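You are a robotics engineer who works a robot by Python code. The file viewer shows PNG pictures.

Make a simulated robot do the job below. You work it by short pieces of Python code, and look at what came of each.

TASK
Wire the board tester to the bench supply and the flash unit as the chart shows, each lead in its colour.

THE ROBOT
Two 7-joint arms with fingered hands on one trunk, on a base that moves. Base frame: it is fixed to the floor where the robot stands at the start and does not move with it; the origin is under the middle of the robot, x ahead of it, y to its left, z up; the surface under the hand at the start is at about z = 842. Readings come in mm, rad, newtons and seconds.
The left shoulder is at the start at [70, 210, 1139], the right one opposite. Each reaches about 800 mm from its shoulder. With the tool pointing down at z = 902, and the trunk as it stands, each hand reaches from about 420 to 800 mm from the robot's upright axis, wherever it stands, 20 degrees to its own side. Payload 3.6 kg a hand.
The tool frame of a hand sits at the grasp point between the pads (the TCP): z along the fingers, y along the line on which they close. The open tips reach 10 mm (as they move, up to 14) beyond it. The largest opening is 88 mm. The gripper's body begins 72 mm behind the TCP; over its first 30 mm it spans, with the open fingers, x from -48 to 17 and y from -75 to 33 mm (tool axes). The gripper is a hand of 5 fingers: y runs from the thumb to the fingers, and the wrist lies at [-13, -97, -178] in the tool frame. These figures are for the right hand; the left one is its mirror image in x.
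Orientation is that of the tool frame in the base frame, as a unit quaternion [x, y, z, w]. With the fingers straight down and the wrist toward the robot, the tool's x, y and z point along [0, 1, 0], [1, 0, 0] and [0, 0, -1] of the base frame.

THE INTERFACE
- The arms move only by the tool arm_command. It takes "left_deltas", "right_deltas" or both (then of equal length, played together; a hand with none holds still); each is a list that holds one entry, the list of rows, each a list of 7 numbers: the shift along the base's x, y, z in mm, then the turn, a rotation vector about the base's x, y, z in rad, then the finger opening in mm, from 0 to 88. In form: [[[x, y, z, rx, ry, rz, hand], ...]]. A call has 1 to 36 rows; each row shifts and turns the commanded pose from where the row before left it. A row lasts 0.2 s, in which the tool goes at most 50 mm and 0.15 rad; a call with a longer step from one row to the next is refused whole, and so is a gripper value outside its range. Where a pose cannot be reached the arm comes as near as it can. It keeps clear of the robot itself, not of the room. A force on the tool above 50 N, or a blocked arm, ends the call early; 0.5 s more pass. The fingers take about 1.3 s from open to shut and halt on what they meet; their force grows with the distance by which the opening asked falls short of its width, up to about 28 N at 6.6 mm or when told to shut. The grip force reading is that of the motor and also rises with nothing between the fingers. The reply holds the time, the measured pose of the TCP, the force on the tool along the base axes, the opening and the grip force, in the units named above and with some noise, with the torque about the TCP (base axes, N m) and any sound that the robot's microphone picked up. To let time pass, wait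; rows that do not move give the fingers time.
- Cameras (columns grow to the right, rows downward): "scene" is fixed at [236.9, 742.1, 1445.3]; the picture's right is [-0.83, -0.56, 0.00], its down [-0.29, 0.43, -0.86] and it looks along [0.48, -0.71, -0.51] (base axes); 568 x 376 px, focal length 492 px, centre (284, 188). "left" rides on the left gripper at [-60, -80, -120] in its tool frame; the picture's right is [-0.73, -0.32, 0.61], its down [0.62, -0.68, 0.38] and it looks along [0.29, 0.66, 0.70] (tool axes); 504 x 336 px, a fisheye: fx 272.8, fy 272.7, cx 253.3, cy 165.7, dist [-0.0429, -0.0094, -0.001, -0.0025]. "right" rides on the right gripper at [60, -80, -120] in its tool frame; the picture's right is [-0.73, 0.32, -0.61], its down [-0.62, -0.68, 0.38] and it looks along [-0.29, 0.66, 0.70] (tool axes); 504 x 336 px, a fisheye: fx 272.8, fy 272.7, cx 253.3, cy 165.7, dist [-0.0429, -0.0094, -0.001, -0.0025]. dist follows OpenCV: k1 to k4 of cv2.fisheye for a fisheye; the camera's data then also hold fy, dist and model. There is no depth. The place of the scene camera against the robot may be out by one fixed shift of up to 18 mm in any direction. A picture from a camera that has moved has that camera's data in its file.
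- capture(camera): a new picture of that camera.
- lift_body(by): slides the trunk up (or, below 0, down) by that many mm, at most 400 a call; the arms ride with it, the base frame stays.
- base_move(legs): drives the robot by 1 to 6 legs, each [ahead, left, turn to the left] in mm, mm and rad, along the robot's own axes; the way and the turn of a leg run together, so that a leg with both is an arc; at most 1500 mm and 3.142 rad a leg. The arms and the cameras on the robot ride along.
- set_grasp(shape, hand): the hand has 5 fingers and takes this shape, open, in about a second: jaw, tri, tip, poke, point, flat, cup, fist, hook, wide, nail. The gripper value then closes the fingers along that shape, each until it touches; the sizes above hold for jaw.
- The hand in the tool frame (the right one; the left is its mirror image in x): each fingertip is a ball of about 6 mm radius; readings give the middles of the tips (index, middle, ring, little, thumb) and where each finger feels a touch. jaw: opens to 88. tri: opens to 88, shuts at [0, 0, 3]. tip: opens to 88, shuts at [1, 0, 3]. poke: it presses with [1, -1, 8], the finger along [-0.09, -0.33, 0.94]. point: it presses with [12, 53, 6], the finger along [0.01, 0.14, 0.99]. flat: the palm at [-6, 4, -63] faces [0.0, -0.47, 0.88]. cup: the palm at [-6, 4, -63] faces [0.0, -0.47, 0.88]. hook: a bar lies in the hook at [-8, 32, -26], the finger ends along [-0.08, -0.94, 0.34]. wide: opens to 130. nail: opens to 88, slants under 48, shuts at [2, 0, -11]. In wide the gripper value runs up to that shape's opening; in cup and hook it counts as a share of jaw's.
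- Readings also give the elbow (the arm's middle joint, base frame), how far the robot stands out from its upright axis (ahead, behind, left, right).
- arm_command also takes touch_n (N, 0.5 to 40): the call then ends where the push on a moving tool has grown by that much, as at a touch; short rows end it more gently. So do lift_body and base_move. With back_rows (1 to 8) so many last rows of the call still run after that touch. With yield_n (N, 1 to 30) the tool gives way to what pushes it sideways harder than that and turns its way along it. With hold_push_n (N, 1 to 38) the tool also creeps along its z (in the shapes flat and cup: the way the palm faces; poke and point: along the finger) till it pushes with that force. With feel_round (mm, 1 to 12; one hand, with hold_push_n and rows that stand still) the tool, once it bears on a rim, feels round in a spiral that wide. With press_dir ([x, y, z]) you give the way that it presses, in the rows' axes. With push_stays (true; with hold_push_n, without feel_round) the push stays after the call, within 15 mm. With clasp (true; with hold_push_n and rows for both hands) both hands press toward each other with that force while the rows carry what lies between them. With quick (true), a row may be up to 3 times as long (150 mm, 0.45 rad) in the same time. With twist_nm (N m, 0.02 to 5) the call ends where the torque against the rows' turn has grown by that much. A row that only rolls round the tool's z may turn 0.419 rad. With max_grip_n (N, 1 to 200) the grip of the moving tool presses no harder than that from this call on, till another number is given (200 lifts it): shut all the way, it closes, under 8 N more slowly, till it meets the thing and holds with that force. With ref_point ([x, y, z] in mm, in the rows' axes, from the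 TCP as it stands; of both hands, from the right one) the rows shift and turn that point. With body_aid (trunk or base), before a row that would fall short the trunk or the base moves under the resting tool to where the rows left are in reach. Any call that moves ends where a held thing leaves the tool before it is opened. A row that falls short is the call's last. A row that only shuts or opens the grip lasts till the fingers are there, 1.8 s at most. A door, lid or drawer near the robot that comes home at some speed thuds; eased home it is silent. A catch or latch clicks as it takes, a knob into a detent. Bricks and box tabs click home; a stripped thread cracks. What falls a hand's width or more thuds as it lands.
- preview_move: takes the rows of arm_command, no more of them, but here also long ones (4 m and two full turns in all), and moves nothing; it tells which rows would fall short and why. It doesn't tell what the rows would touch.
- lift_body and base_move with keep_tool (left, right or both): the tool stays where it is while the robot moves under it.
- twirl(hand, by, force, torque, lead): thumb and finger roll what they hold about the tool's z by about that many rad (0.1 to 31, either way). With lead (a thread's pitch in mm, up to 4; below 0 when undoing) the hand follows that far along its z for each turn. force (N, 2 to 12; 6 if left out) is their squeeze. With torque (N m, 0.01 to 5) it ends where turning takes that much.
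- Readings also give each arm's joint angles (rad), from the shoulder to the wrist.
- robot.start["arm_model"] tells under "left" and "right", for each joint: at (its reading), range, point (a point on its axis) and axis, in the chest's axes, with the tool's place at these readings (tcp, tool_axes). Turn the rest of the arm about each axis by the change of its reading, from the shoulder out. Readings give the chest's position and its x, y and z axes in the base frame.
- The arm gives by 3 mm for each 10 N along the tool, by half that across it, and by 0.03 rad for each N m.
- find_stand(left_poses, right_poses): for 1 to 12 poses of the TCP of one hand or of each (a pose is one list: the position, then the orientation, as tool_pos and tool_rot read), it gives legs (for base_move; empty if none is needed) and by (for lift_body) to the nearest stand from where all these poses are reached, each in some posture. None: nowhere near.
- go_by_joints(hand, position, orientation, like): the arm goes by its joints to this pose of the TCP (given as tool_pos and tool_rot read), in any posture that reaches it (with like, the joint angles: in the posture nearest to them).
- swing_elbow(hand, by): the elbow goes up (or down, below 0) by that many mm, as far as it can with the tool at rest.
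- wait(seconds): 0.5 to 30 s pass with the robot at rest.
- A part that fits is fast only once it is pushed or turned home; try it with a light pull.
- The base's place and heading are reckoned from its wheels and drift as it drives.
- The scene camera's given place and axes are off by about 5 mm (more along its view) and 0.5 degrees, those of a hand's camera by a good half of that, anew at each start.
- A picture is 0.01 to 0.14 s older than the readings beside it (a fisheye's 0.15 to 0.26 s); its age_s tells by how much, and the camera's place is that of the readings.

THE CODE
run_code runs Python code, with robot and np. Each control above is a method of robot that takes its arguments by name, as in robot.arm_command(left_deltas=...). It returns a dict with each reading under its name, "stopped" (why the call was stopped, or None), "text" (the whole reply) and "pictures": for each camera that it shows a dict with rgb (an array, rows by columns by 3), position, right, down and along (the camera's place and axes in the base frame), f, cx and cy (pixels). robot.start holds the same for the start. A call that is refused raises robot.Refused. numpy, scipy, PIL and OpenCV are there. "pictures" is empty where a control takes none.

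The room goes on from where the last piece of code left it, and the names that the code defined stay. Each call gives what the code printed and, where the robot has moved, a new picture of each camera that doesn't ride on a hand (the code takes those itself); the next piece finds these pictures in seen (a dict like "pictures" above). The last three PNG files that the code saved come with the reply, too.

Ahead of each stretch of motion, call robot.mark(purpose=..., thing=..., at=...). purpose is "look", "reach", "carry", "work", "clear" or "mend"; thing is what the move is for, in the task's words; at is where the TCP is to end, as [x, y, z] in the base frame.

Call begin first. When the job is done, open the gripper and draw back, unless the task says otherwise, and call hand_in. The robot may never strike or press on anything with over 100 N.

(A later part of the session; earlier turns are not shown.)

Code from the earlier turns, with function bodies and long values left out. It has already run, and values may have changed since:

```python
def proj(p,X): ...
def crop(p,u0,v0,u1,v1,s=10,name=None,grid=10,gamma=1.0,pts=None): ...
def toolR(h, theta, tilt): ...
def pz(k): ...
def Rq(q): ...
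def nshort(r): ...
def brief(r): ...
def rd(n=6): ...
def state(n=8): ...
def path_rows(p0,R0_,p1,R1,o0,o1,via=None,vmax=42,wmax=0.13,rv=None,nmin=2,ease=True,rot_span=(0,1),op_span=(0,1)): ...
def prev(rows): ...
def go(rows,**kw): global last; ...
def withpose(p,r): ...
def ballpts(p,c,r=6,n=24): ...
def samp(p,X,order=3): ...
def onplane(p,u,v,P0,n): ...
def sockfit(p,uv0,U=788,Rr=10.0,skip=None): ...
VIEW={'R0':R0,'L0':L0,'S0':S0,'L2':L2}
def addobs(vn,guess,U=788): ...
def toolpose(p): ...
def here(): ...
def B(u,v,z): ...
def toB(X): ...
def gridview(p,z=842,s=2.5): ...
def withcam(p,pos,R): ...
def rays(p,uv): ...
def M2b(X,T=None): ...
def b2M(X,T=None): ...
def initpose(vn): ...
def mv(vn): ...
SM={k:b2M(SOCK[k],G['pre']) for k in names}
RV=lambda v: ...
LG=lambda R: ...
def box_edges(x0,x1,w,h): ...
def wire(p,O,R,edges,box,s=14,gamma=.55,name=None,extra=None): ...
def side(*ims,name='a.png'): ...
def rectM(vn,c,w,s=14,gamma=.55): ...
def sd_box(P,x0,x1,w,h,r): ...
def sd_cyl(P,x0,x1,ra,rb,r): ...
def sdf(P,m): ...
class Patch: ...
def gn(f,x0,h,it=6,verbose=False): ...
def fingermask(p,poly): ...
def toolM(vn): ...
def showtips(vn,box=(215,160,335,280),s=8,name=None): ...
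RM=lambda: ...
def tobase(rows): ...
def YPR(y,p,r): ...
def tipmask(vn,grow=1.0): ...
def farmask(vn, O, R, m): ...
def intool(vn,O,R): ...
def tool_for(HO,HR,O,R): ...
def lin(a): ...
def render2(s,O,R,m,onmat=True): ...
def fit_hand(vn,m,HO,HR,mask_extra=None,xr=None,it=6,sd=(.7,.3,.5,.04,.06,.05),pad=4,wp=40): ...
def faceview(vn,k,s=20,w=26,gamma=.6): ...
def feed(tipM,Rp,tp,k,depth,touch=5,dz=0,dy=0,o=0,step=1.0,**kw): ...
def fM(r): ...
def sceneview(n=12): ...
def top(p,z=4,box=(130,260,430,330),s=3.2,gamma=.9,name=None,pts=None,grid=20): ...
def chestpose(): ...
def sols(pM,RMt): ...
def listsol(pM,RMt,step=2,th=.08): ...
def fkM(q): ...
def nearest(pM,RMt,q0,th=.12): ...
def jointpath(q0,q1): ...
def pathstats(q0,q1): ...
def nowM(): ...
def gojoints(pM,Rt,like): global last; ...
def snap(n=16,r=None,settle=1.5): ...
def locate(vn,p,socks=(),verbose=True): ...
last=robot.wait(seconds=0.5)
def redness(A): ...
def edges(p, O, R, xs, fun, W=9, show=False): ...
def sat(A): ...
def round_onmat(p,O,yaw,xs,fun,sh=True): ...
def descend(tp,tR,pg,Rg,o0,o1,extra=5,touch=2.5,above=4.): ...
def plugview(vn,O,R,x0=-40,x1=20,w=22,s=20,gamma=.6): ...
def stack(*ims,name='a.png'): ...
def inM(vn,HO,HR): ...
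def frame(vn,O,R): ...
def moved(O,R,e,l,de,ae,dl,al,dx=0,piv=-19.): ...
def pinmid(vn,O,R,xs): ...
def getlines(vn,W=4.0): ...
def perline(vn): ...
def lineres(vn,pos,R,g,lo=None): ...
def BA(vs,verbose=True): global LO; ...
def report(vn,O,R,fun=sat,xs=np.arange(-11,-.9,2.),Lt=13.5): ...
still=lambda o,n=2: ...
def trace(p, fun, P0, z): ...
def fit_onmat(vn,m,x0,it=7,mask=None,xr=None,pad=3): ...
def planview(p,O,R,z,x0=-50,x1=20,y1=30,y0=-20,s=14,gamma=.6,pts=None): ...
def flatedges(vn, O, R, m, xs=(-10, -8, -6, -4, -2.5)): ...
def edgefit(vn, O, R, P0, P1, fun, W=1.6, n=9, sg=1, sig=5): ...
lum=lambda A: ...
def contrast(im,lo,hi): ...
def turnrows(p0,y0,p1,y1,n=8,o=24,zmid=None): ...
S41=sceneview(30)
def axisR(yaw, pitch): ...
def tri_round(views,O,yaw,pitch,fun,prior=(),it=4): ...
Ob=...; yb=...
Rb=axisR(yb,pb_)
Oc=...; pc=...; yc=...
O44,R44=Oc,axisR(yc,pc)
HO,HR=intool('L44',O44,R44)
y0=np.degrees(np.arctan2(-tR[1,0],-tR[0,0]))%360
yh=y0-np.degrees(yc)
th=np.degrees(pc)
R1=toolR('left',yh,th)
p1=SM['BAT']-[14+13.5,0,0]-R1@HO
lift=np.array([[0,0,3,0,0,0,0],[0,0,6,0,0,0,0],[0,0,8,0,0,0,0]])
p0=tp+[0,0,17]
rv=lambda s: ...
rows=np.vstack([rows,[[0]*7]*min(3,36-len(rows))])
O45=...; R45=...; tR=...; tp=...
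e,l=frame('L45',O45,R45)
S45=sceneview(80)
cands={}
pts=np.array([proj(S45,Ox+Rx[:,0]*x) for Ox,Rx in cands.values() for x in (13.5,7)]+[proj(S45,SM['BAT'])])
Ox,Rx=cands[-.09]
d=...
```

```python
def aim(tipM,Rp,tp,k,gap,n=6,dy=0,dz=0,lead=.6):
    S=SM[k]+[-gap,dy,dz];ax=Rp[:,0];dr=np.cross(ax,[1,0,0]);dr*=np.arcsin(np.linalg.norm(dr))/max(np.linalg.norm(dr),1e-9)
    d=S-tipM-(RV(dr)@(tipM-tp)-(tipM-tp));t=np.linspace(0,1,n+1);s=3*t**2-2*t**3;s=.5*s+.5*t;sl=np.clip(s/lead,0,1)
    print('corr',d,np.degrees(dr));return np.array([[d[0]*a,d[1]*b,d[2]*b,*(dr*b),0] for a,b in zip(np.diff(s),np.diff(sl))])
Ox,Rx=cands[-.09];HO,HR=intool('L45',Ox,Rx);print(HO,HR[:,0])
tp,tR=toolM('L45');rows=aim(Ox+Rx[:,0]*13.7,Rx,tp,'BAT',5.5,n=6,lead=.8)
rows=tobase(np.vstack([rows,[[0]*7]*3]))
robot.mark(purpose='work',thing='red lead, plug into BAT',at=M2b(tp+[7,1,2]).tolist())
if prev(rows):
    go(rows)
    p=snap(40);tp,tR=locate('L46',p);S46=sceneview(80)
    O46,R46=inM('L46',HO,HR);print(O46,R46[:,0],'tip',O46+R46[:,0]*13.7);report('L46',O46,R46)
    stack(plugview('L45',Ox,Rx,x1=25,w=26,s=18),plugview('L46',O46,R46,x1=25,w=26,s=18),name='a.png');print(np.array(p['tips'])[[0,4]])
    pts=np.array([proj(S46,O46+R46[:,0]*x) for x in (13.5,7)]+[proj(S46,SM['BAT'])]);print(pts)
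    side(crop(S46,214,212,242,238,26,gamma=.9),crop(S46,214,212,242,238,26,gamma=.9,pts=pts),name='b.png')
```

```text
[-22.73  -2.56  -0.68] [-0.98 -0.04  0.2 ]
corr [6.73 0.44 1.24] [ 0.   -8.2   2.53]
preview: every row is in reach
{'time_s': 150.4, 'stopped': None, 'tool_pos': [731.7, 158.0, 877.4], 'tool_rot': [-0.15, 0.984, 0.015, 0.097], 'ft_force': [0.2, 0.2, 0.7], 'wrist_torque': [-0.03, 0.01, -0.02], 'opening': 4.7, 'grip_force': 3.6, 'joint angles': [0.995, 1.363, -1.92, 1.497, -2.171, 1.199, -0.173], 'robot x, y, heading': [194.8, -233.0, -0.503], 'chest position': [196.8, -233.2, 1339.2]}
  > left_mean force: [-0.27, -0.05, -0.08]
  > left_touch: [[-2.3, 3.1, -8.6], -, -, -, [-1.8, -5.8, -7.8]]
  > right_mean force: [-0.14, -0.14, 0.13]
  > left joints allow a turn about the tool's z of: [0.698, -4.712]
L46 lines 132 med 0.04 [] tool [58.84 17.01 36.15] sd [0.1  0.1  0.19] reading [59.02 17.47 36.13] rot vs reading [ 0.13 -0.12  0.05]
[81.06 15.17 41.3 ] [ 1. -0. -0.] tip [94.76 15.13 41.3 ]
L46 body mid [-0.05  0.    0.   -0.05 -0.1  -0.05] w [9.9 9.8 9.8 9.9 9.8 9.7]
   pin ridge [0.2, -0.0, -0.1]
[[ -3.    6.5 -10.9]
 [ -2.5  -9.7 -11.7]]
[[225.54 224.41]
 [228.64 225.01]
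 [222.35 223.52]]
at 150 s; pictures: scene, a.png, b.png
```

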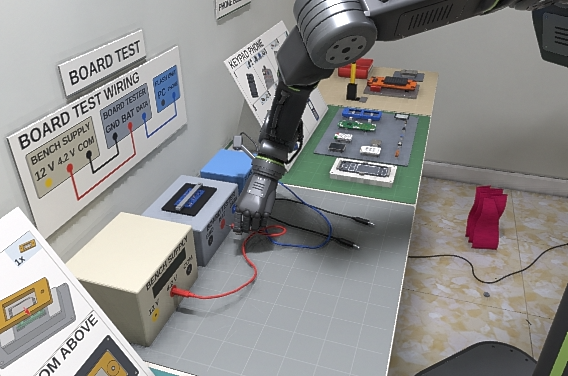

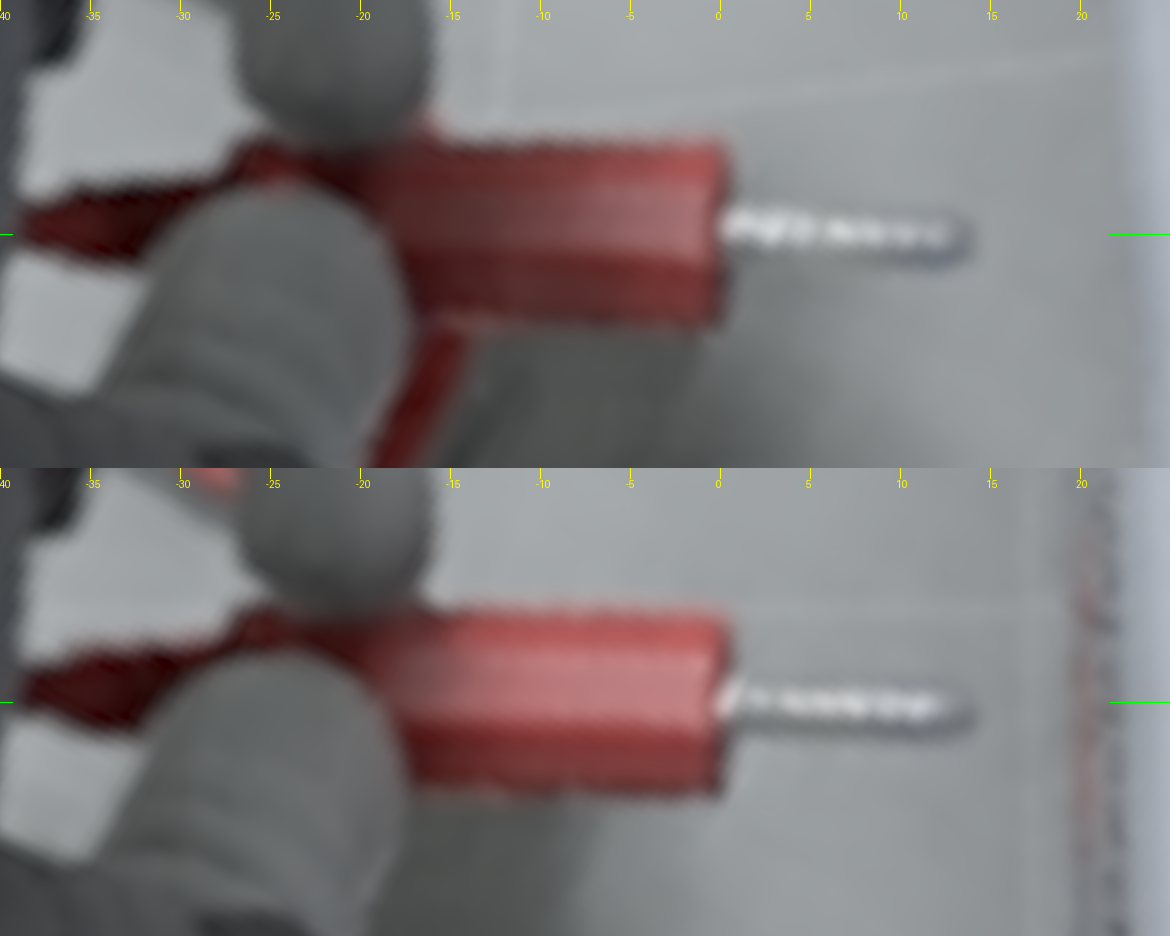

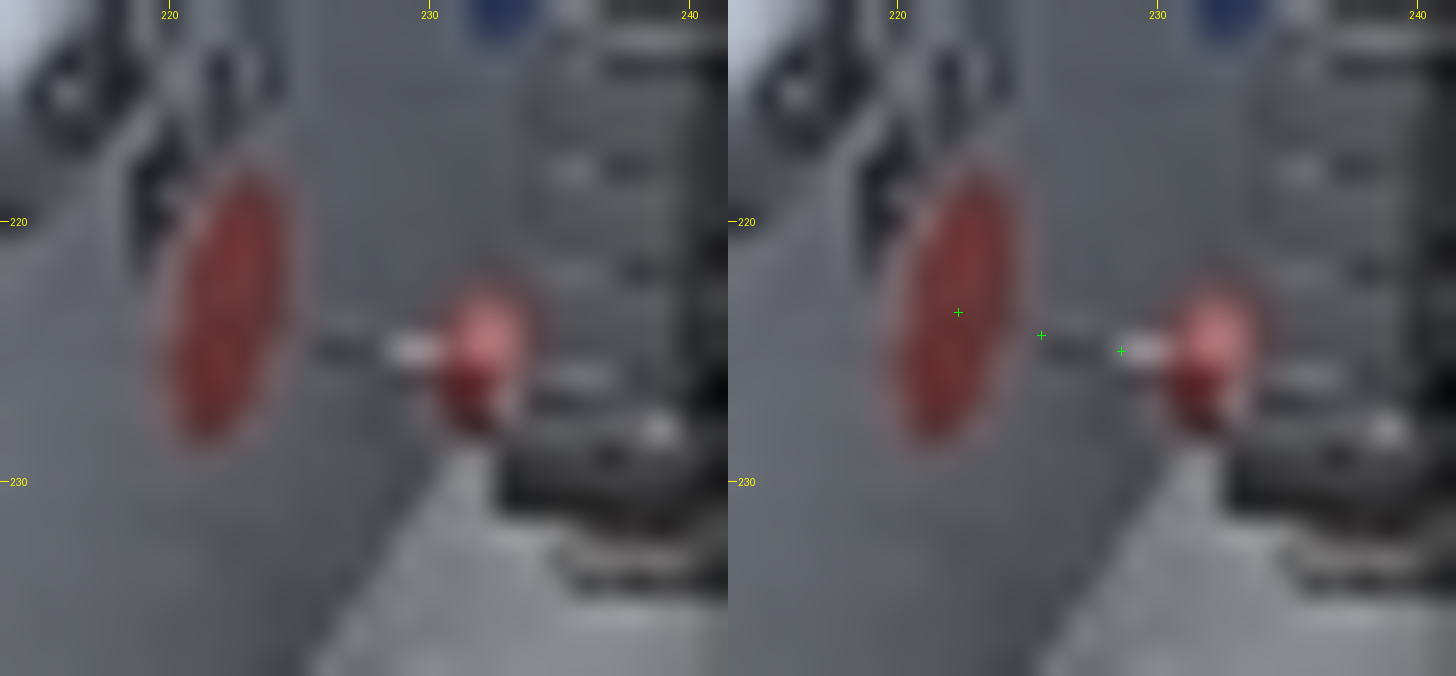

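```python
rows=tobase([[1.2,-.1,.15,0,0,0,0],[1.6,-.1,.15,0,0,0,0],[1.4,0,0,0,0,0,0]]+[[.9,0,0,0,0,0,0]]*14)
robot.mark(purpose='work',thing='red lead, plug into BAT',at=M2b(tp+[17,0,0]).tolist())
if prev(rows):
    go(rows,touch_n=3)
    print(fM(last))
    p=snap(30);tp,tR=locate('L47',p);S47=sceneview(40)
    O47,R47=inM('L47',HO,HR);print(O47,R47[:,0],'tip',O47+R47[:,0]*13.7);report('L47',O47,R47)
    stack(plugview('L46',O46,R46,x1=25,w=26,s=18),plugview('L47',O47,R47,x1=25,w=26,s=18),name='a.png');print(np.array(p['tips'])[[0,4]])
    pts=np.array([proj(S47,O47+R47[:,0]*x) for x in (0,7)]+[proj(S47,SM['BAT'])]);print(pts)
    side(crop(S47,214,212,242,238,26,gamma=.9),crop(S47,214,212,242,238,26,gamma=.9,pts=pts),name='b.png')
```

```text
preview: every row is in reach
{'time_s': 154.2, 'stopped': 'stopped in row 17 (left hand): the held thing left the tool; the commanded pose is now the measured one', 'tool_pos': [746.7, 161.0, 878.4], 'tool_rot': [-0.15, 0.984, 0.015, 0.097], 'ft_force': [0.2, 1.3, 1.3], 'wrist_torque': [0.03, -0.02, -0.05], 'opening': 0.0, 'grip_force': 5.8, 'joint angles': [1.0, 1.339, -1.906, 1.431, -2.147, 1.19, -0.223], 'robot x, y, heading': [194.8, -233.0, -0.503], 'chest position': [196.7, -233.3, 1339.2]}
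  > left joints allow a turn about the tool's z of: [0.873, -4.712]
  > stopped in row 17 (left hand): the held thing left the tool; the commanded pose is now the measured one
[0.54 1.2  1.3 ]
L47 lines 110 med 0.05 [] tool [75.27 15.68 37.09] sd [0.13 0.1  0.22] reading [74.28 16.36 37.13] rot vs reading [ 0.1  -0.15  0.04]
[97.48 13.84 42.25] [ 1. -0.  0.] tip [111.18  13.79  42.26]
L47 body mid [-0.75 -0.65 -0.65  0.    0.3   0.55] w [9.5 9.7 9.5 8.4 1.8 1.5]
   pin ridge [-1.3, -5.0, -5.0]
[[ -4.3   1.7 -10.9]
 [ -2.2  -5.8 -12. ]]
[[224.39 223.37]
 [221.08 222.73]
 [222.35 223.52]]
at 154 s; pictures: scene, a.png, b.png
```

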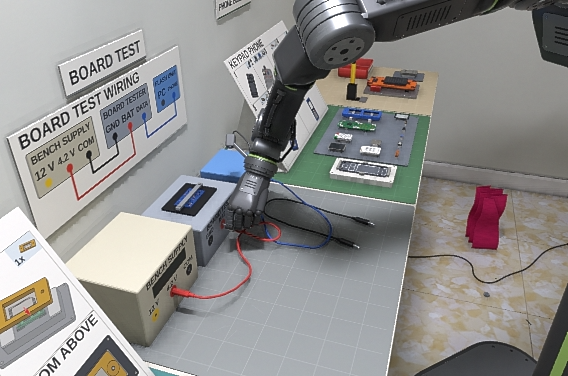

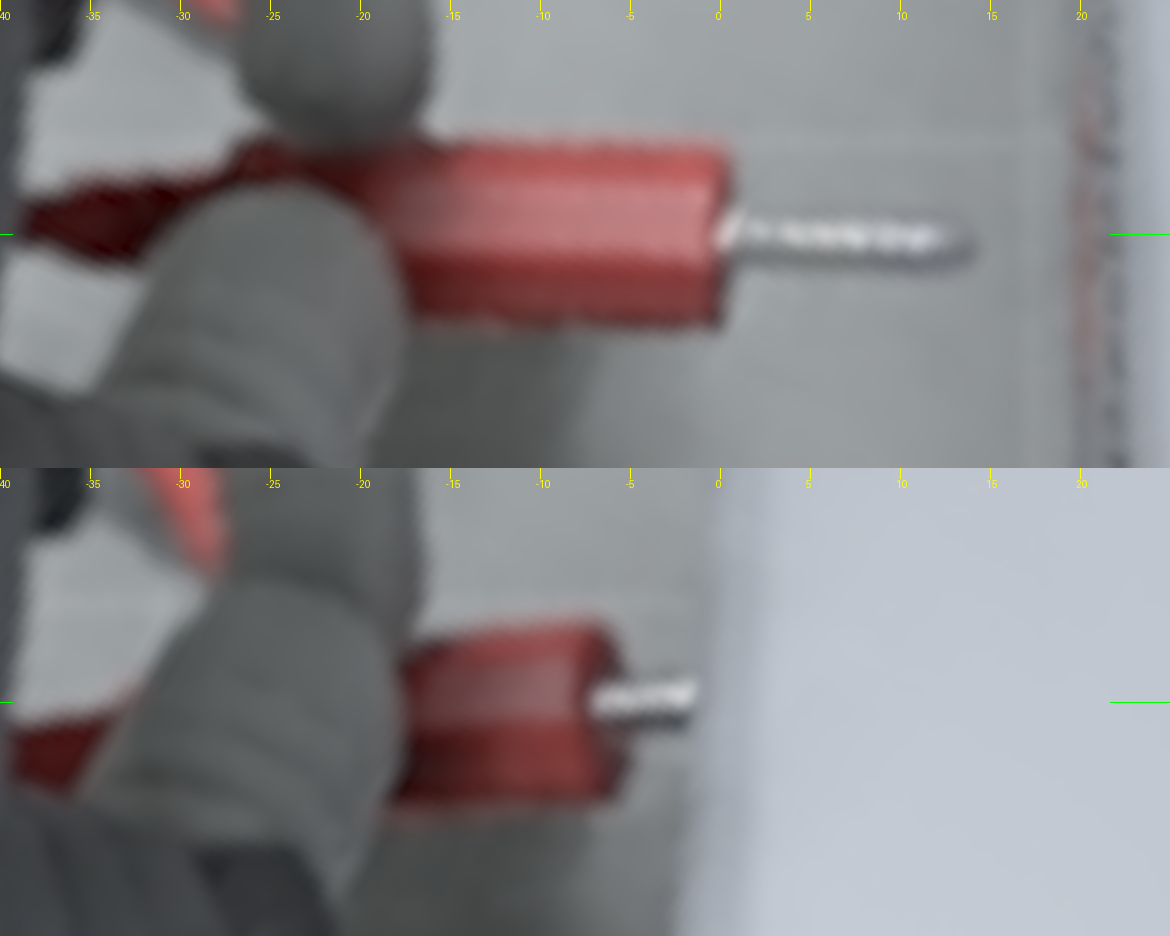

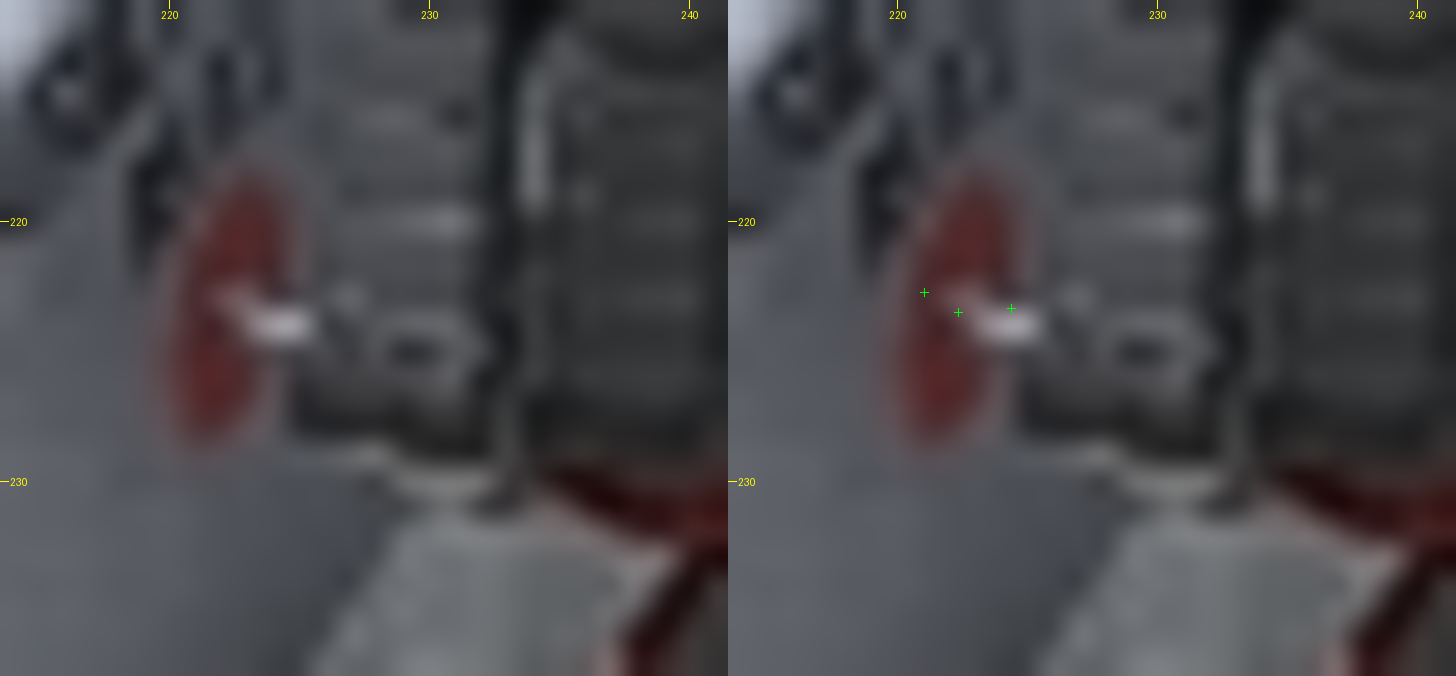

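```python
S47=sceneview(80);p=snap(60,settle=.1);VIEW['L47']['rgb']=p['rgb']
def hung(k,depth,yaw,pitch,piv=0.5):
    R=axisR(np.radians(yaw),np.radians(pitch));return SM[k]+[piv,0,0]-R[:,0]*(13.7-depth+piv),R
Oh,Rh=hung('BAT',3.3,-3,-17)
report('L47',Oh,Rh,xs=np.arange(-10,-.9,1.5),Lt=6)
plugview('L47',Oh,Rh,x0=-45,x1=15,w=26,s=20).save('a.png')
pts=np.array([proj(S47,Oh+Rh[:,0]*x) for x in (10,0,-10,-20,-27.5,-38)])
stack(crop(S47,215,215,265,240,24,gamma=.7),crop(S47,215,215,265,240,24,gamma=.7,pts=pts),name='b.png')
crop(S47,190,190,310,270,10,'c.png',gamma=.7)
```

```text
L47 body mid [0.55 0.7  0.7  0.55 0.5  0.4  0.4 ] w [ 9.5  9.6  9.8  9.9 10.  10.   9.4]
   pin ridge [0.8, 0.9, 0.8]
at 154 s; pictures: a.png, b.png, c.png
```

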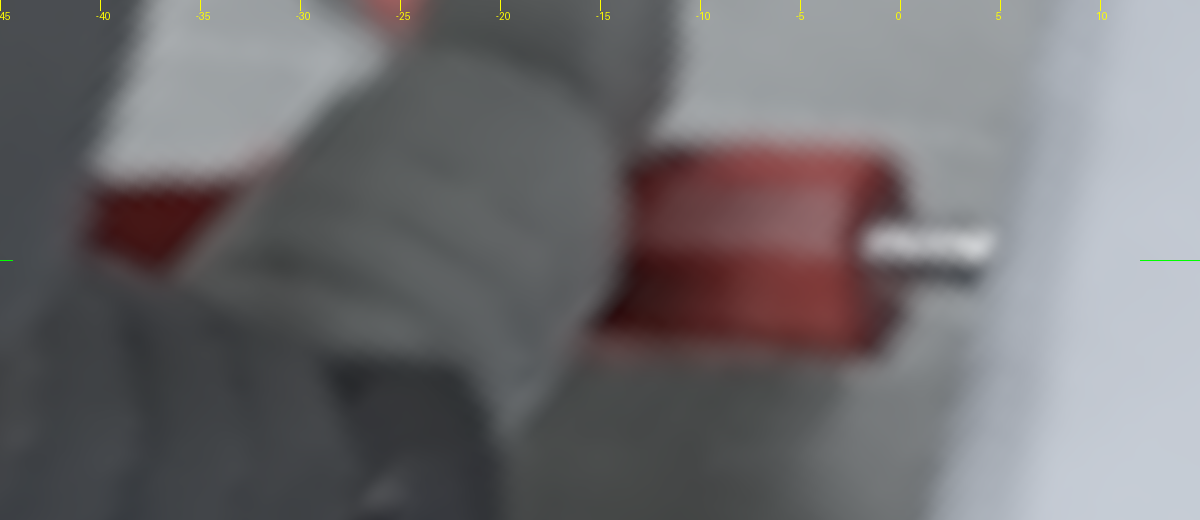

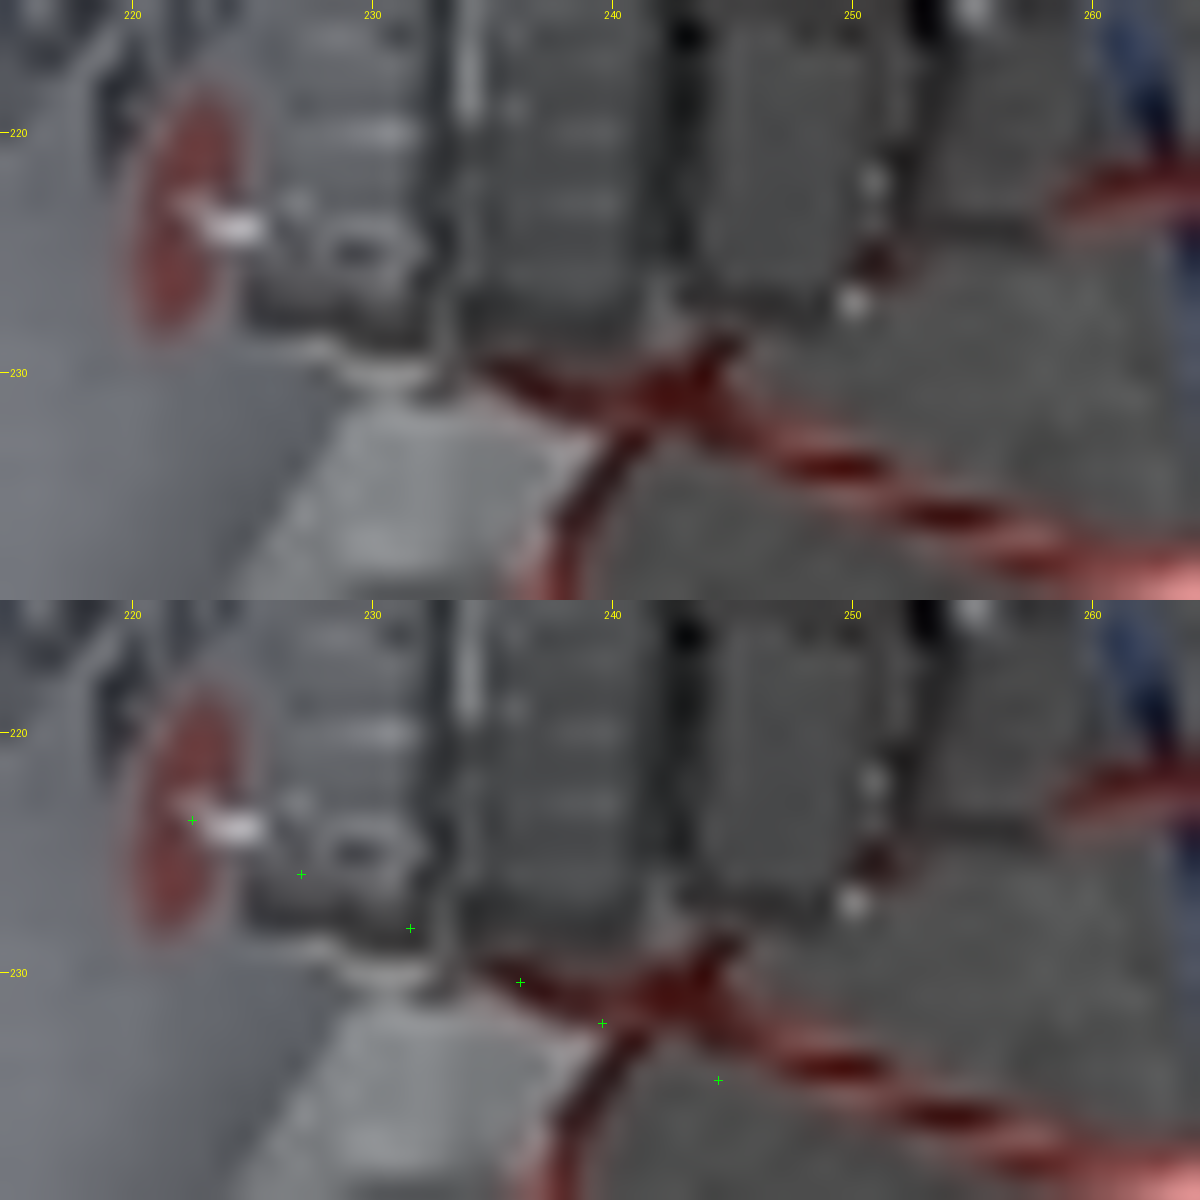

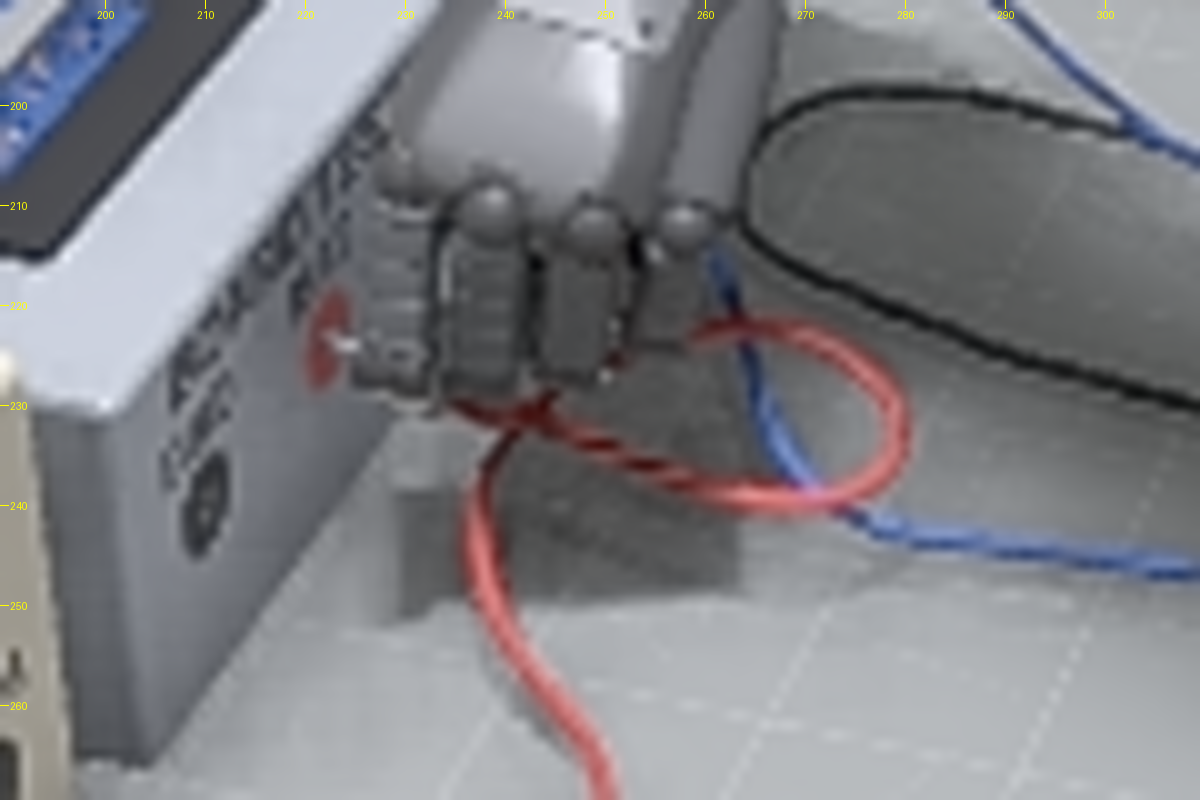

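```python
Oh,Rh=hung('BAT',2.8,0,-10.5);report('L47',Oh,Rh,xs=np.arange(-10,-.9,1.5),Lt=6)
tp,tR=toolM('L47');Rg=toolR('left',0,16);c=Oh-Rh[:,0]*19;pg=c-Rg@[-2.2,-1.2,-11.3];print(c,pg)
rows=path_rows(tp,tR,pg,Rg,22,22,vmax=3.5)
rows=np.vstack([[[0,0,0.5,0,0,0,22],[0,0,0,0,0,0,22],[0,0,-.5,0,0,0,22]],rows,[[0,0,0,0,0,0,22]]*3])
robot.mark(purpose='mend',thing='red lead, plug slipped in the fingers at BAT: grip it anew',at=M2b(pg).tolist())
if prev(tobase(rows)):
    go([[0,0,0,0,0,0,22]])
    go(tobase(rows[3:]),touch_n=2.5)
    p=snap(40);tp,tR=locate('L48',p);S48=sceneview(40)
    report('L48',Oh,Rh);stack(plugview('L47',Oh,Rh,x0=-45,x1=15,w=30,s=16),plugview('L48',Oh,Rh,x0=-45,x1=15,w=30,s=16),name='a.png');print(np.array(p['tips'])[[0,4]])
    crop(S48,190,190,310,270,10,'c.png',gamma=.7)
```

```text
L47 body mid [-0.2   0.15  0.35  0.35  0.2   0.15  0.1 ] w [9.6 9.3 9.5 9.7 9.8 9.9 9.8]
   pin ridge [0.7, 0.7, 0.6]
[72.   14.81 36.19] [73.   16.01 24.72]
preview: every row is in reach
{'time_s': 155.6, 'stopped': None, 'tool_pos': [746.7, 161.1, 878.2], 'tool_rot': [-0.15, 0.984, 0.015, 0.097], 'ft_force': [1.2, 0.0, 0.4], 'wrist_torque': [-0.03, 0.01, 0.01], 'opening': 22.0, 'grip_force': 0.0, 'joint angles': [1.0, 1.339, -1.906, 1.431, -2.147, 1.19, -0.223], 'robot x, y, heading': [194.8, -233.0, -0.503], 'chest position': [196.9, -233.2, 1339.2]}
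  > left_mean force: [0.01, -0.08, 0.1]
  > right_mean force: [-0.1, -0.05, -0.15]
  > left joints allow a turn about the tool's z of: [0.873, -4.712]
{'time_s': 157.4, 'stopped': None, 'tool_pos': [744.6, 160.2, 865.7], 'tool_rot': [-0.136, 0.981, 0.019, 0.136], 'ft_force': [0.1, 0.3, 0.2], 'wrist_torque': [0.0, 0.01, 0.03], 'opening': 22.0, 'grip_force': 0.0, 'joint angles': [0.958, 1.326, -1.925, 1.456, -2.257, 1.143, -0.091], 'robot x, y, heading': [194.8, -233.0, -0.503], 'chest position': [196.9, -233.2, 1339.2]}
  > left_mean force: [0.42, -0.39, 0.07]
  > right_mean force: [-0.83, -0.02, -0.23]
  > left joints allow a turn about the tool's z of: [0.698, -4.887]
L48 lines 92 med 0.07 [] tool [71.74 16.38 24.21] sd [0.3  0.18 0.29] reading [72.04 16.15 24.43] rot vs reading [ 0.13 -0.19 -0.1 ]
L48 body mid [1.05 0.9  0.75 0.65 0.55 0.45] w [10.1 10.   9.9  9.7  9.9  9.7]
   pin ridge [0.7, 0.5, 0.3]
[[ -1.7  17.  -10.2]
 [ -2.  -18.8 -11. ]]
at 157 s; pictures: scene, a.png, c.png
```

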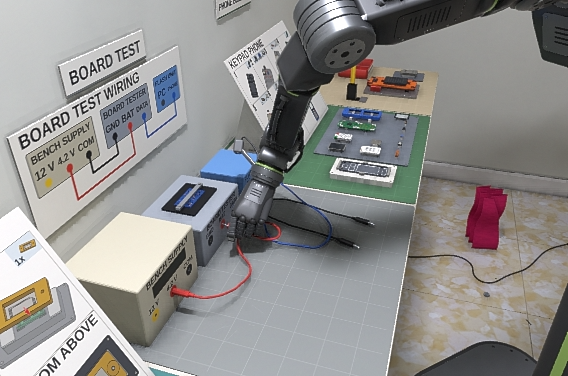

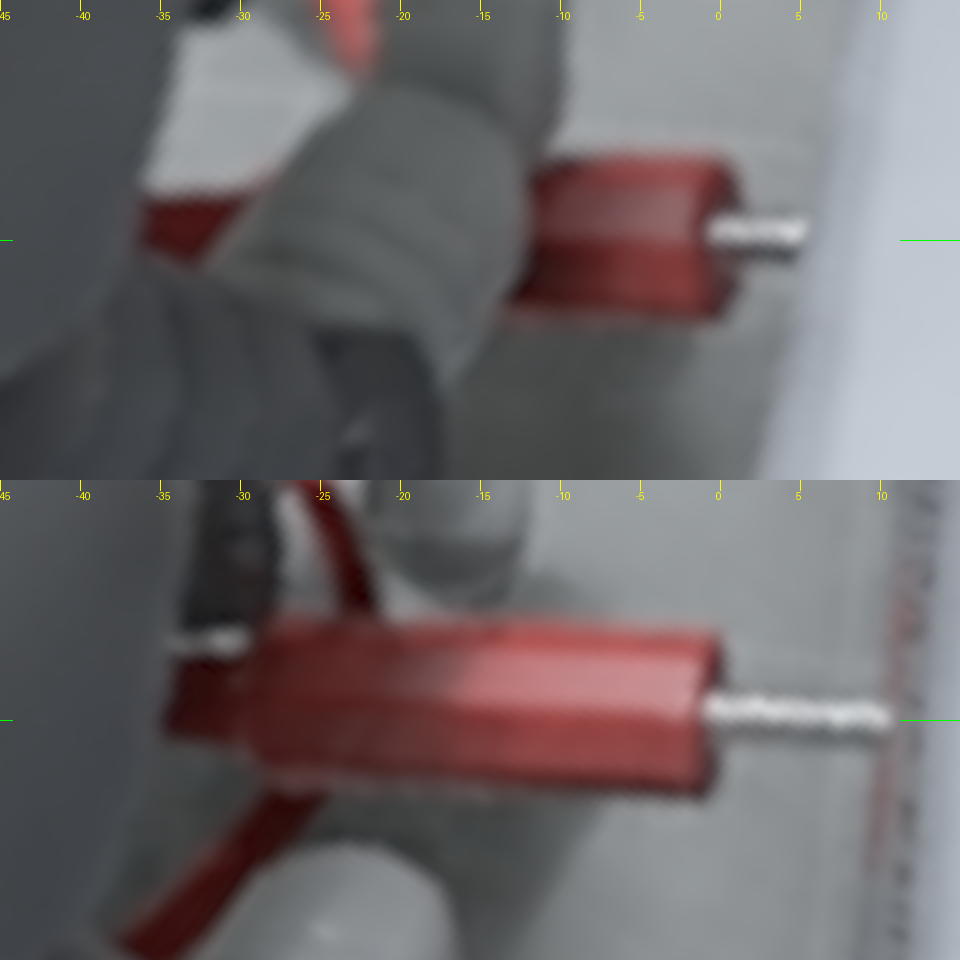

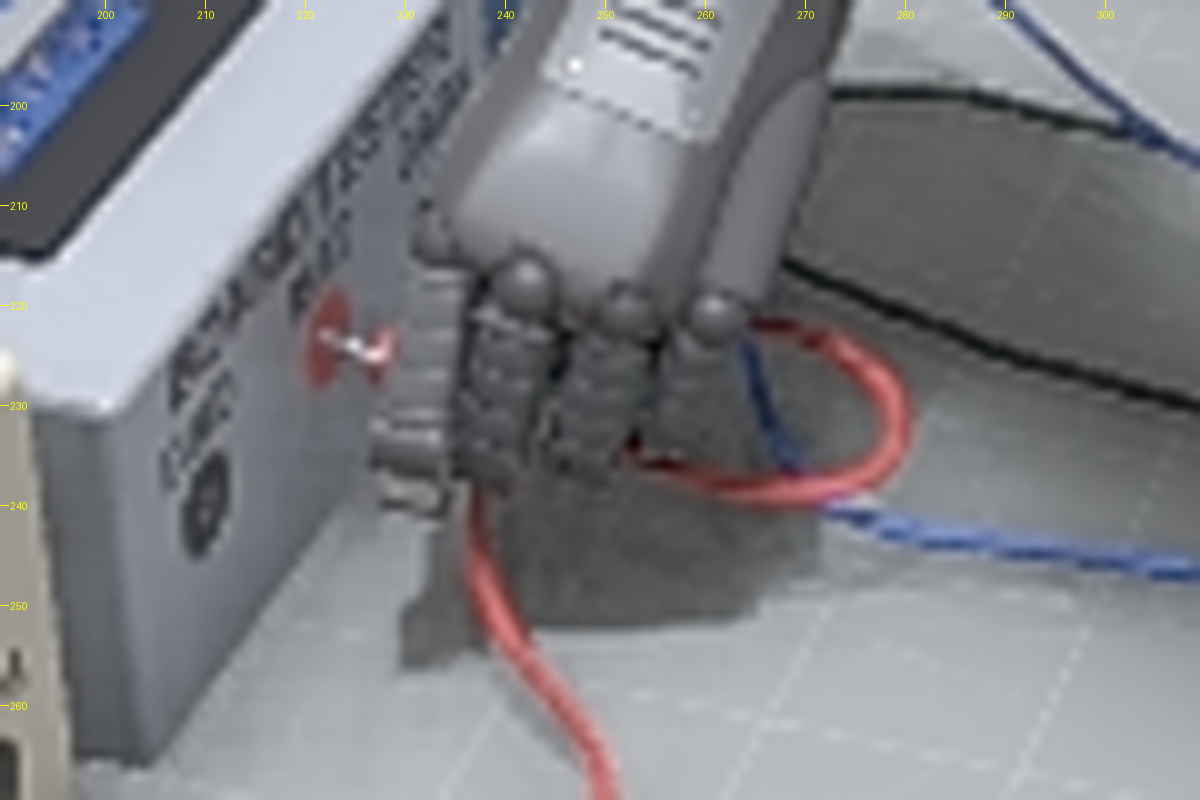

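```python
go(tobase([[.6,-.2,1.5,0,0,0,22],[.4,-.1,1.2,0,0,0,22],[0]*7,[0]*7]),max_grip_n=7)
print(fM(last))
p=snap(40);tp,tR=locate('L49',p);S49=sceneview(40)
Oh,Rh=hung('BAT',2.3,0,-5)
report('L49',Oh,Rh);stack(plugview('L48',Oh,Rh,x0=-45,x1=15,w=30,s=16),plugview('L49',Oh,Rh,x0=-45,x1=15,w=30,s=16),name='a.png');print(np.array(p['tips'])[[0,4]])
print(intool('L49',Oh-Rh[:,0]*19,Rh)[0])
```

```text
{'time_s': 159.7, 'stopped': None, 'tool_pos': [745.0, 161.6, 868.4], 'tool_rot': [-0.136, 0.981, 0.019, 0.136], 'ft_force': [-0.7, -0.1, -0.1], 'wrist_torque': [0.0, -0.02, 0.0], 'opening': 5.6, 'grip_force': 6.9, 'joint angles': [0.962, 1.332, -1.923, 1.461, -2.255, 1.148, -0.096], 'robot x, y, heading': [194.7, -233.0, -0.503], 'chest position': [196.6, -233.2, 1339.2]}
  > left_mean force: [-0.7, 0.19, 0.13]
  > left_touch: [[-3.8, 2.8, -11.0], -, -, -, [-2.1, -7.0, -11.0]]
  > right_mean force: [0.26, 0.28, 0.04]
  > left joints allow a turn about the tool's z of: [0.698, -4.887]
[-0.62  0.37  0.13]
L49 lines 101 med 0.07 [] tool [72.32 16.35 26.9 ] sd [0.19 0.17 0.25] reading [72.8  17.39 27.13] rot vs reading [ 0.04 -0.19 -0.06]
L49 body mid [-0.45 -0.5  -0.5  -0.35 -0.3  -0.35] w [9.5 9.6 9.8 9.7 9.8 9.9]
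   pin ridge [0.2, 0.3, 0.3]
[[ -2.9   6.4  -9.9]
 [ -2.  -12.3 -12.5]]
[ -2.17  -1.52 -12.01]
at 160 s; pictures: scene, a.png
```

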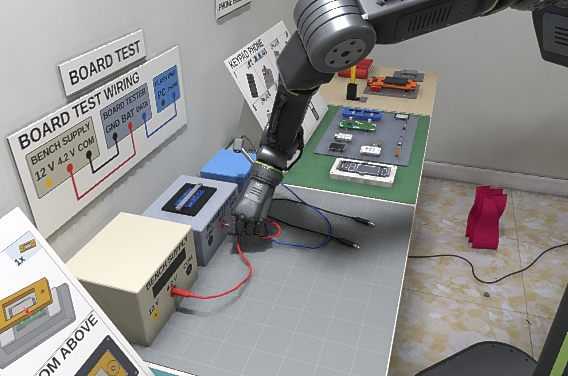

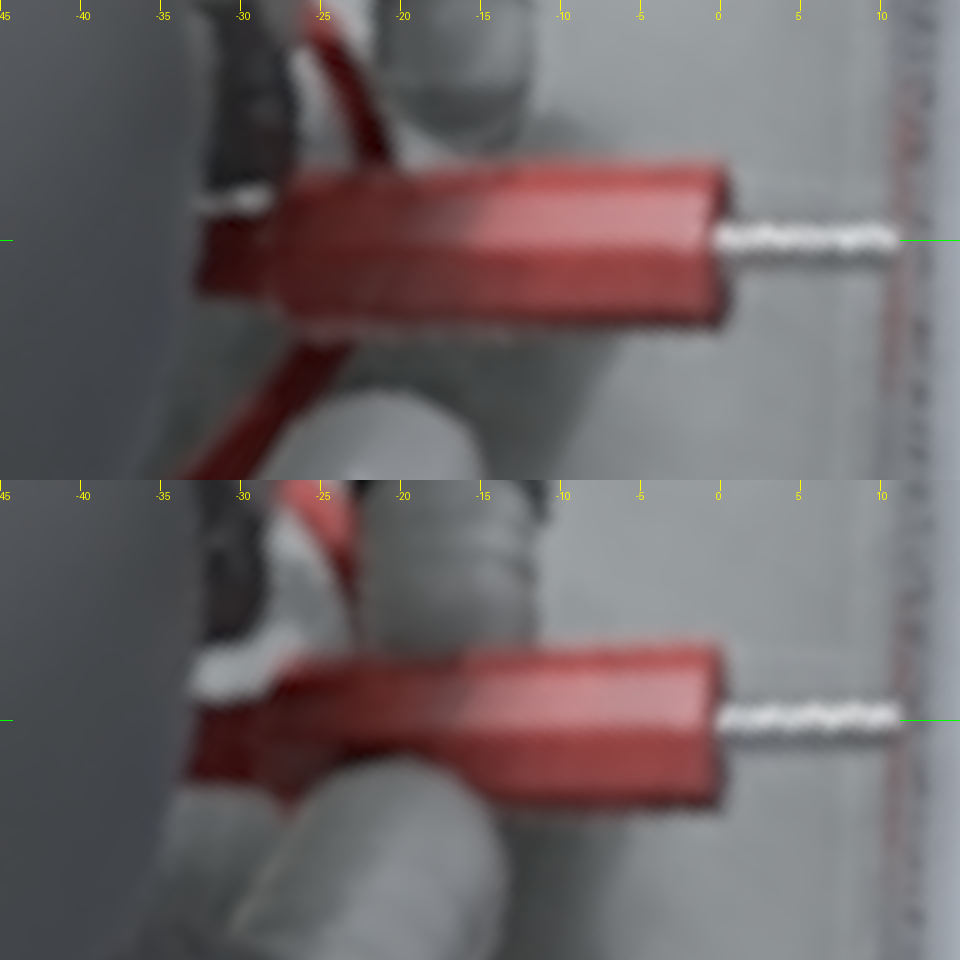

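```python
rows=[[.4,.1,.95,0,.032,0,0]]*3+[[1.2,-.1,0,0,0,0,0]]*11+[[0]*7]*2
robot.mark(purpose='work',thing='red lead, press the plug home in BAT',at=M2b(tp+[10,0,2.9]).tolist())
if prev(tobase(rows)):
    go(tobase(rows),touch_n=13,max_grip_n=14)
    print(fM(last))
    p=snap(30);tp,tR=locate('L50',p);S50=sceneview(30)
    Oh,Rh=hung('BAT',13.7,0,0)
    stack(plugview('L49',Oh,Rh,x0=-45,x1=15,w=30,s=16),plugview('L50',Oh,Rh,x0=-45,x1=15,w=30,s=16),name='a.png');print(np.array(p['tips'])[[0,4]])
    crop(S50,205,205,265,245,16,'c.png',gamma=.7)
```

```text
preview: every row is in reach
{'time_s': 163.0, 'stopped': None, 'tool_pos': [754.8, 163.7, 871.7], 'tool_rot': [-0.135, 0.987, 0.011, 0.091], 'ft_force': [-10.3, -1.7, -0.4], 'wrist_torque': [0.02, -0.17, 0.07], 'opening': 4.3, 'grip_force': 13.9, 'joint angles': [0.984, 1.304, -1.897, 1.353, -2.124, 1.154, -0.293], 'robot x, y, heading': [194.7, -233.0, -0.503], 'chest position': [194.9, -233.1, 1340.4]}
  > left_mean force: [-9.62, -1.74, -0.7]
  > left_touch: [[-2.9, 3.6, -10.2], -, -, -, [-1.1, -6.7, -12.6]]
  > right_mean force: [0.1, 0.44, -0.42]
  > left joints allow a turn about the tool's z of: [0.873, -1.571]
  > heard: snap
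[-9.74  0.89 -0.7 ]
L50 lines 65 med 0.08 [] tool [83.45 15.9  30.38] sd [0.37 0.23 0.34] reading [82.8  16.8  30.43] rot vs reading [ 0.05 -0.29  0.02]
[[ -2.9   6.4  -9.9]
 [ -1.3 -10.7 -12.4]]
at 163 s; pictures: scene, a.png, c.png
```

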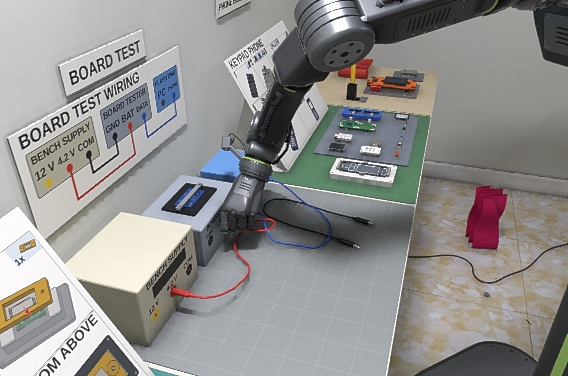

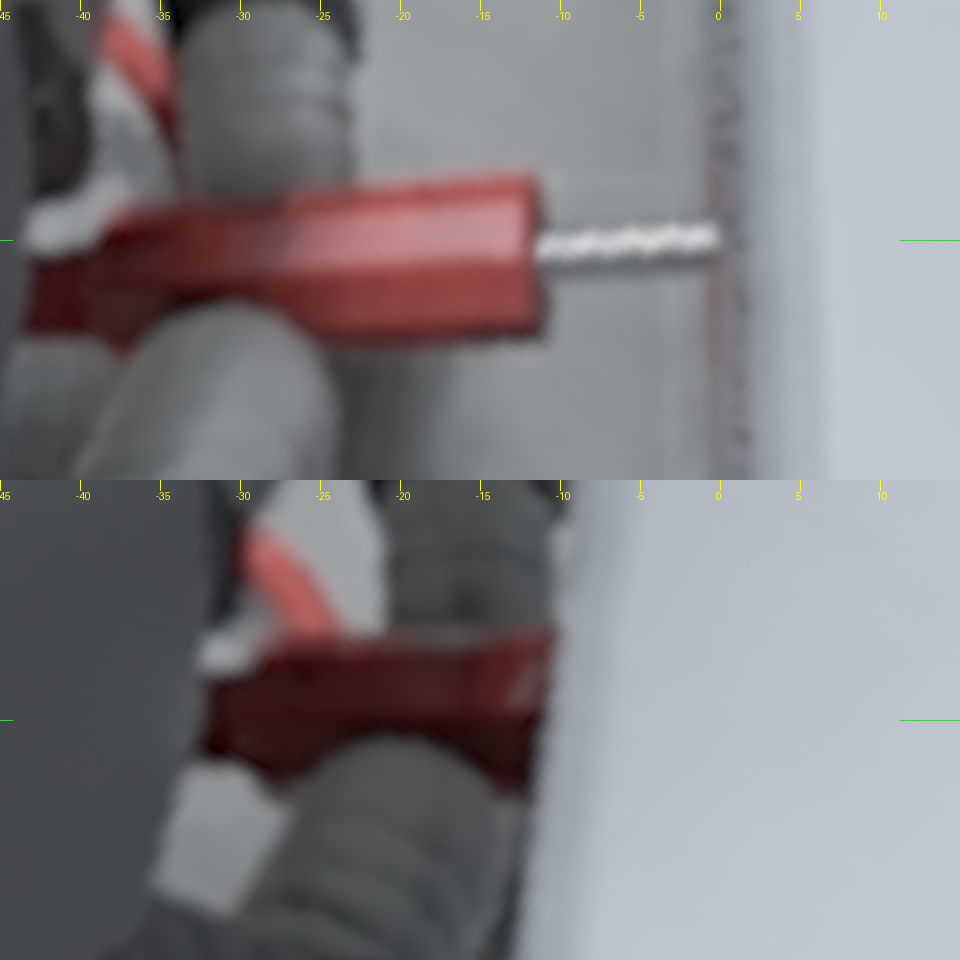

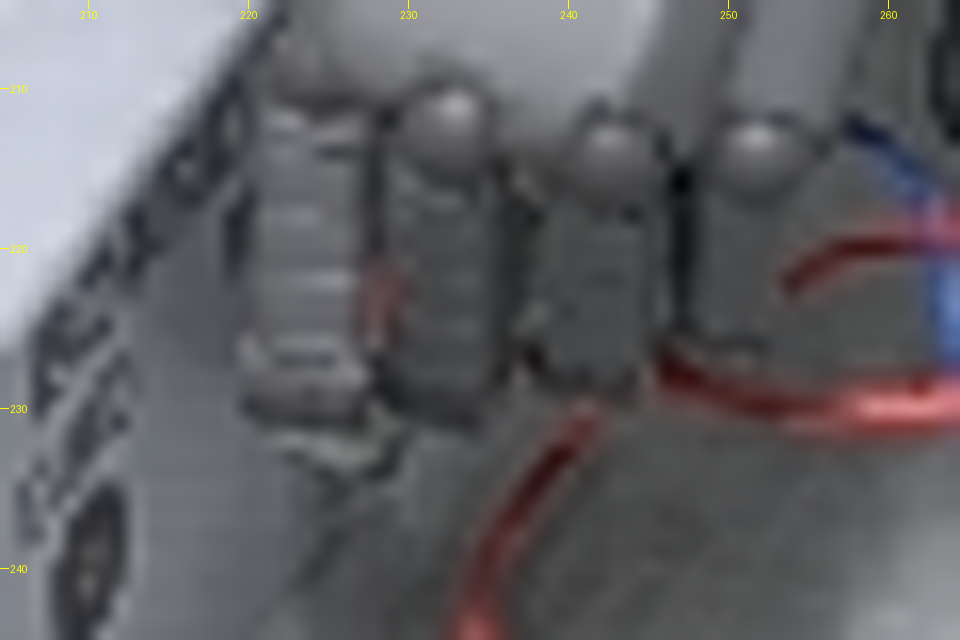

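```python
robot.mark(purpose='work',thing='red lead, light pull on the plug in BAT',at=M2b(tp+[-3,0,0]).tolist())
go(tobase([[-2.2,.3,0,0,0,0,0]]*2+[[-1.5,.2,0,0,0,0,0],[-1.0,.1,0,0,0,0,0]]+[[0]*7]*3),max_grip_n=12)
print(fM(last))
p=snap(30);tp,tR=locate('L51',p);S51=sceneview(40)
stack(plugview('L50',Oh,Rh,x0=-45,x1=15,w=30,s=16),plugview('L51',Oh,Rh,x0=-45,x1=15,w=30,s=16),name='a.png')
top(S51,z=4,box=(130,240,460,330),s=3.2,name='b.png')
side(top(S51,z=5,box=(-60,-10,80,110),s=7,gamma=.7,grid=10),top(mv('L51'),z=5,box=(-60,-10,80,110),s=7,gamma=.7,grid=10),name='c.png')
```

```text
{'time_s': 164.5, 'stopped': None, 'tool_pos': [753.8, 163.8, 872.4], 'tool_rot': [-0.135, 0.987, 0.011, 0.09], 'ft_force': [0.7, 2.0, -0.6], 'wrist_torque': [-0.01, 0.01, 0.01], 'opening': 4.1, 'grip_force': 12.1, 'joint angles': [0.983, 1.316, -1.897, 1.379, -2.136, 1.159, -0.279], 'robot x, y, heading': [194.8, -232.9, -0.503], 'chest position': [197.3, -232.0, 1339.8]}
  > left_mean force: [0.6, 0.87, 0.0]
  > left_touch: [[-2.1, 3.8, -10.9], -, -, -, [-2.7, -6.8, -11.9]]
  > right_mean force: [-0.05, -0.09, 0.23]
  > left joints allow a turn about the tool's z of: [0.873, -4.712]
[0.81 0.68 0.  ]
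L51 lines 72 med 0.06 [] tool [81.21 15.86 30.52] sd [0.32 0.22 0.34] reading [81.87 17.16 31.13] rot vs reading [ 0.09 -0.35 -0.13]
at 165 s; pictures: scene, a.png, b.png, c.png
```

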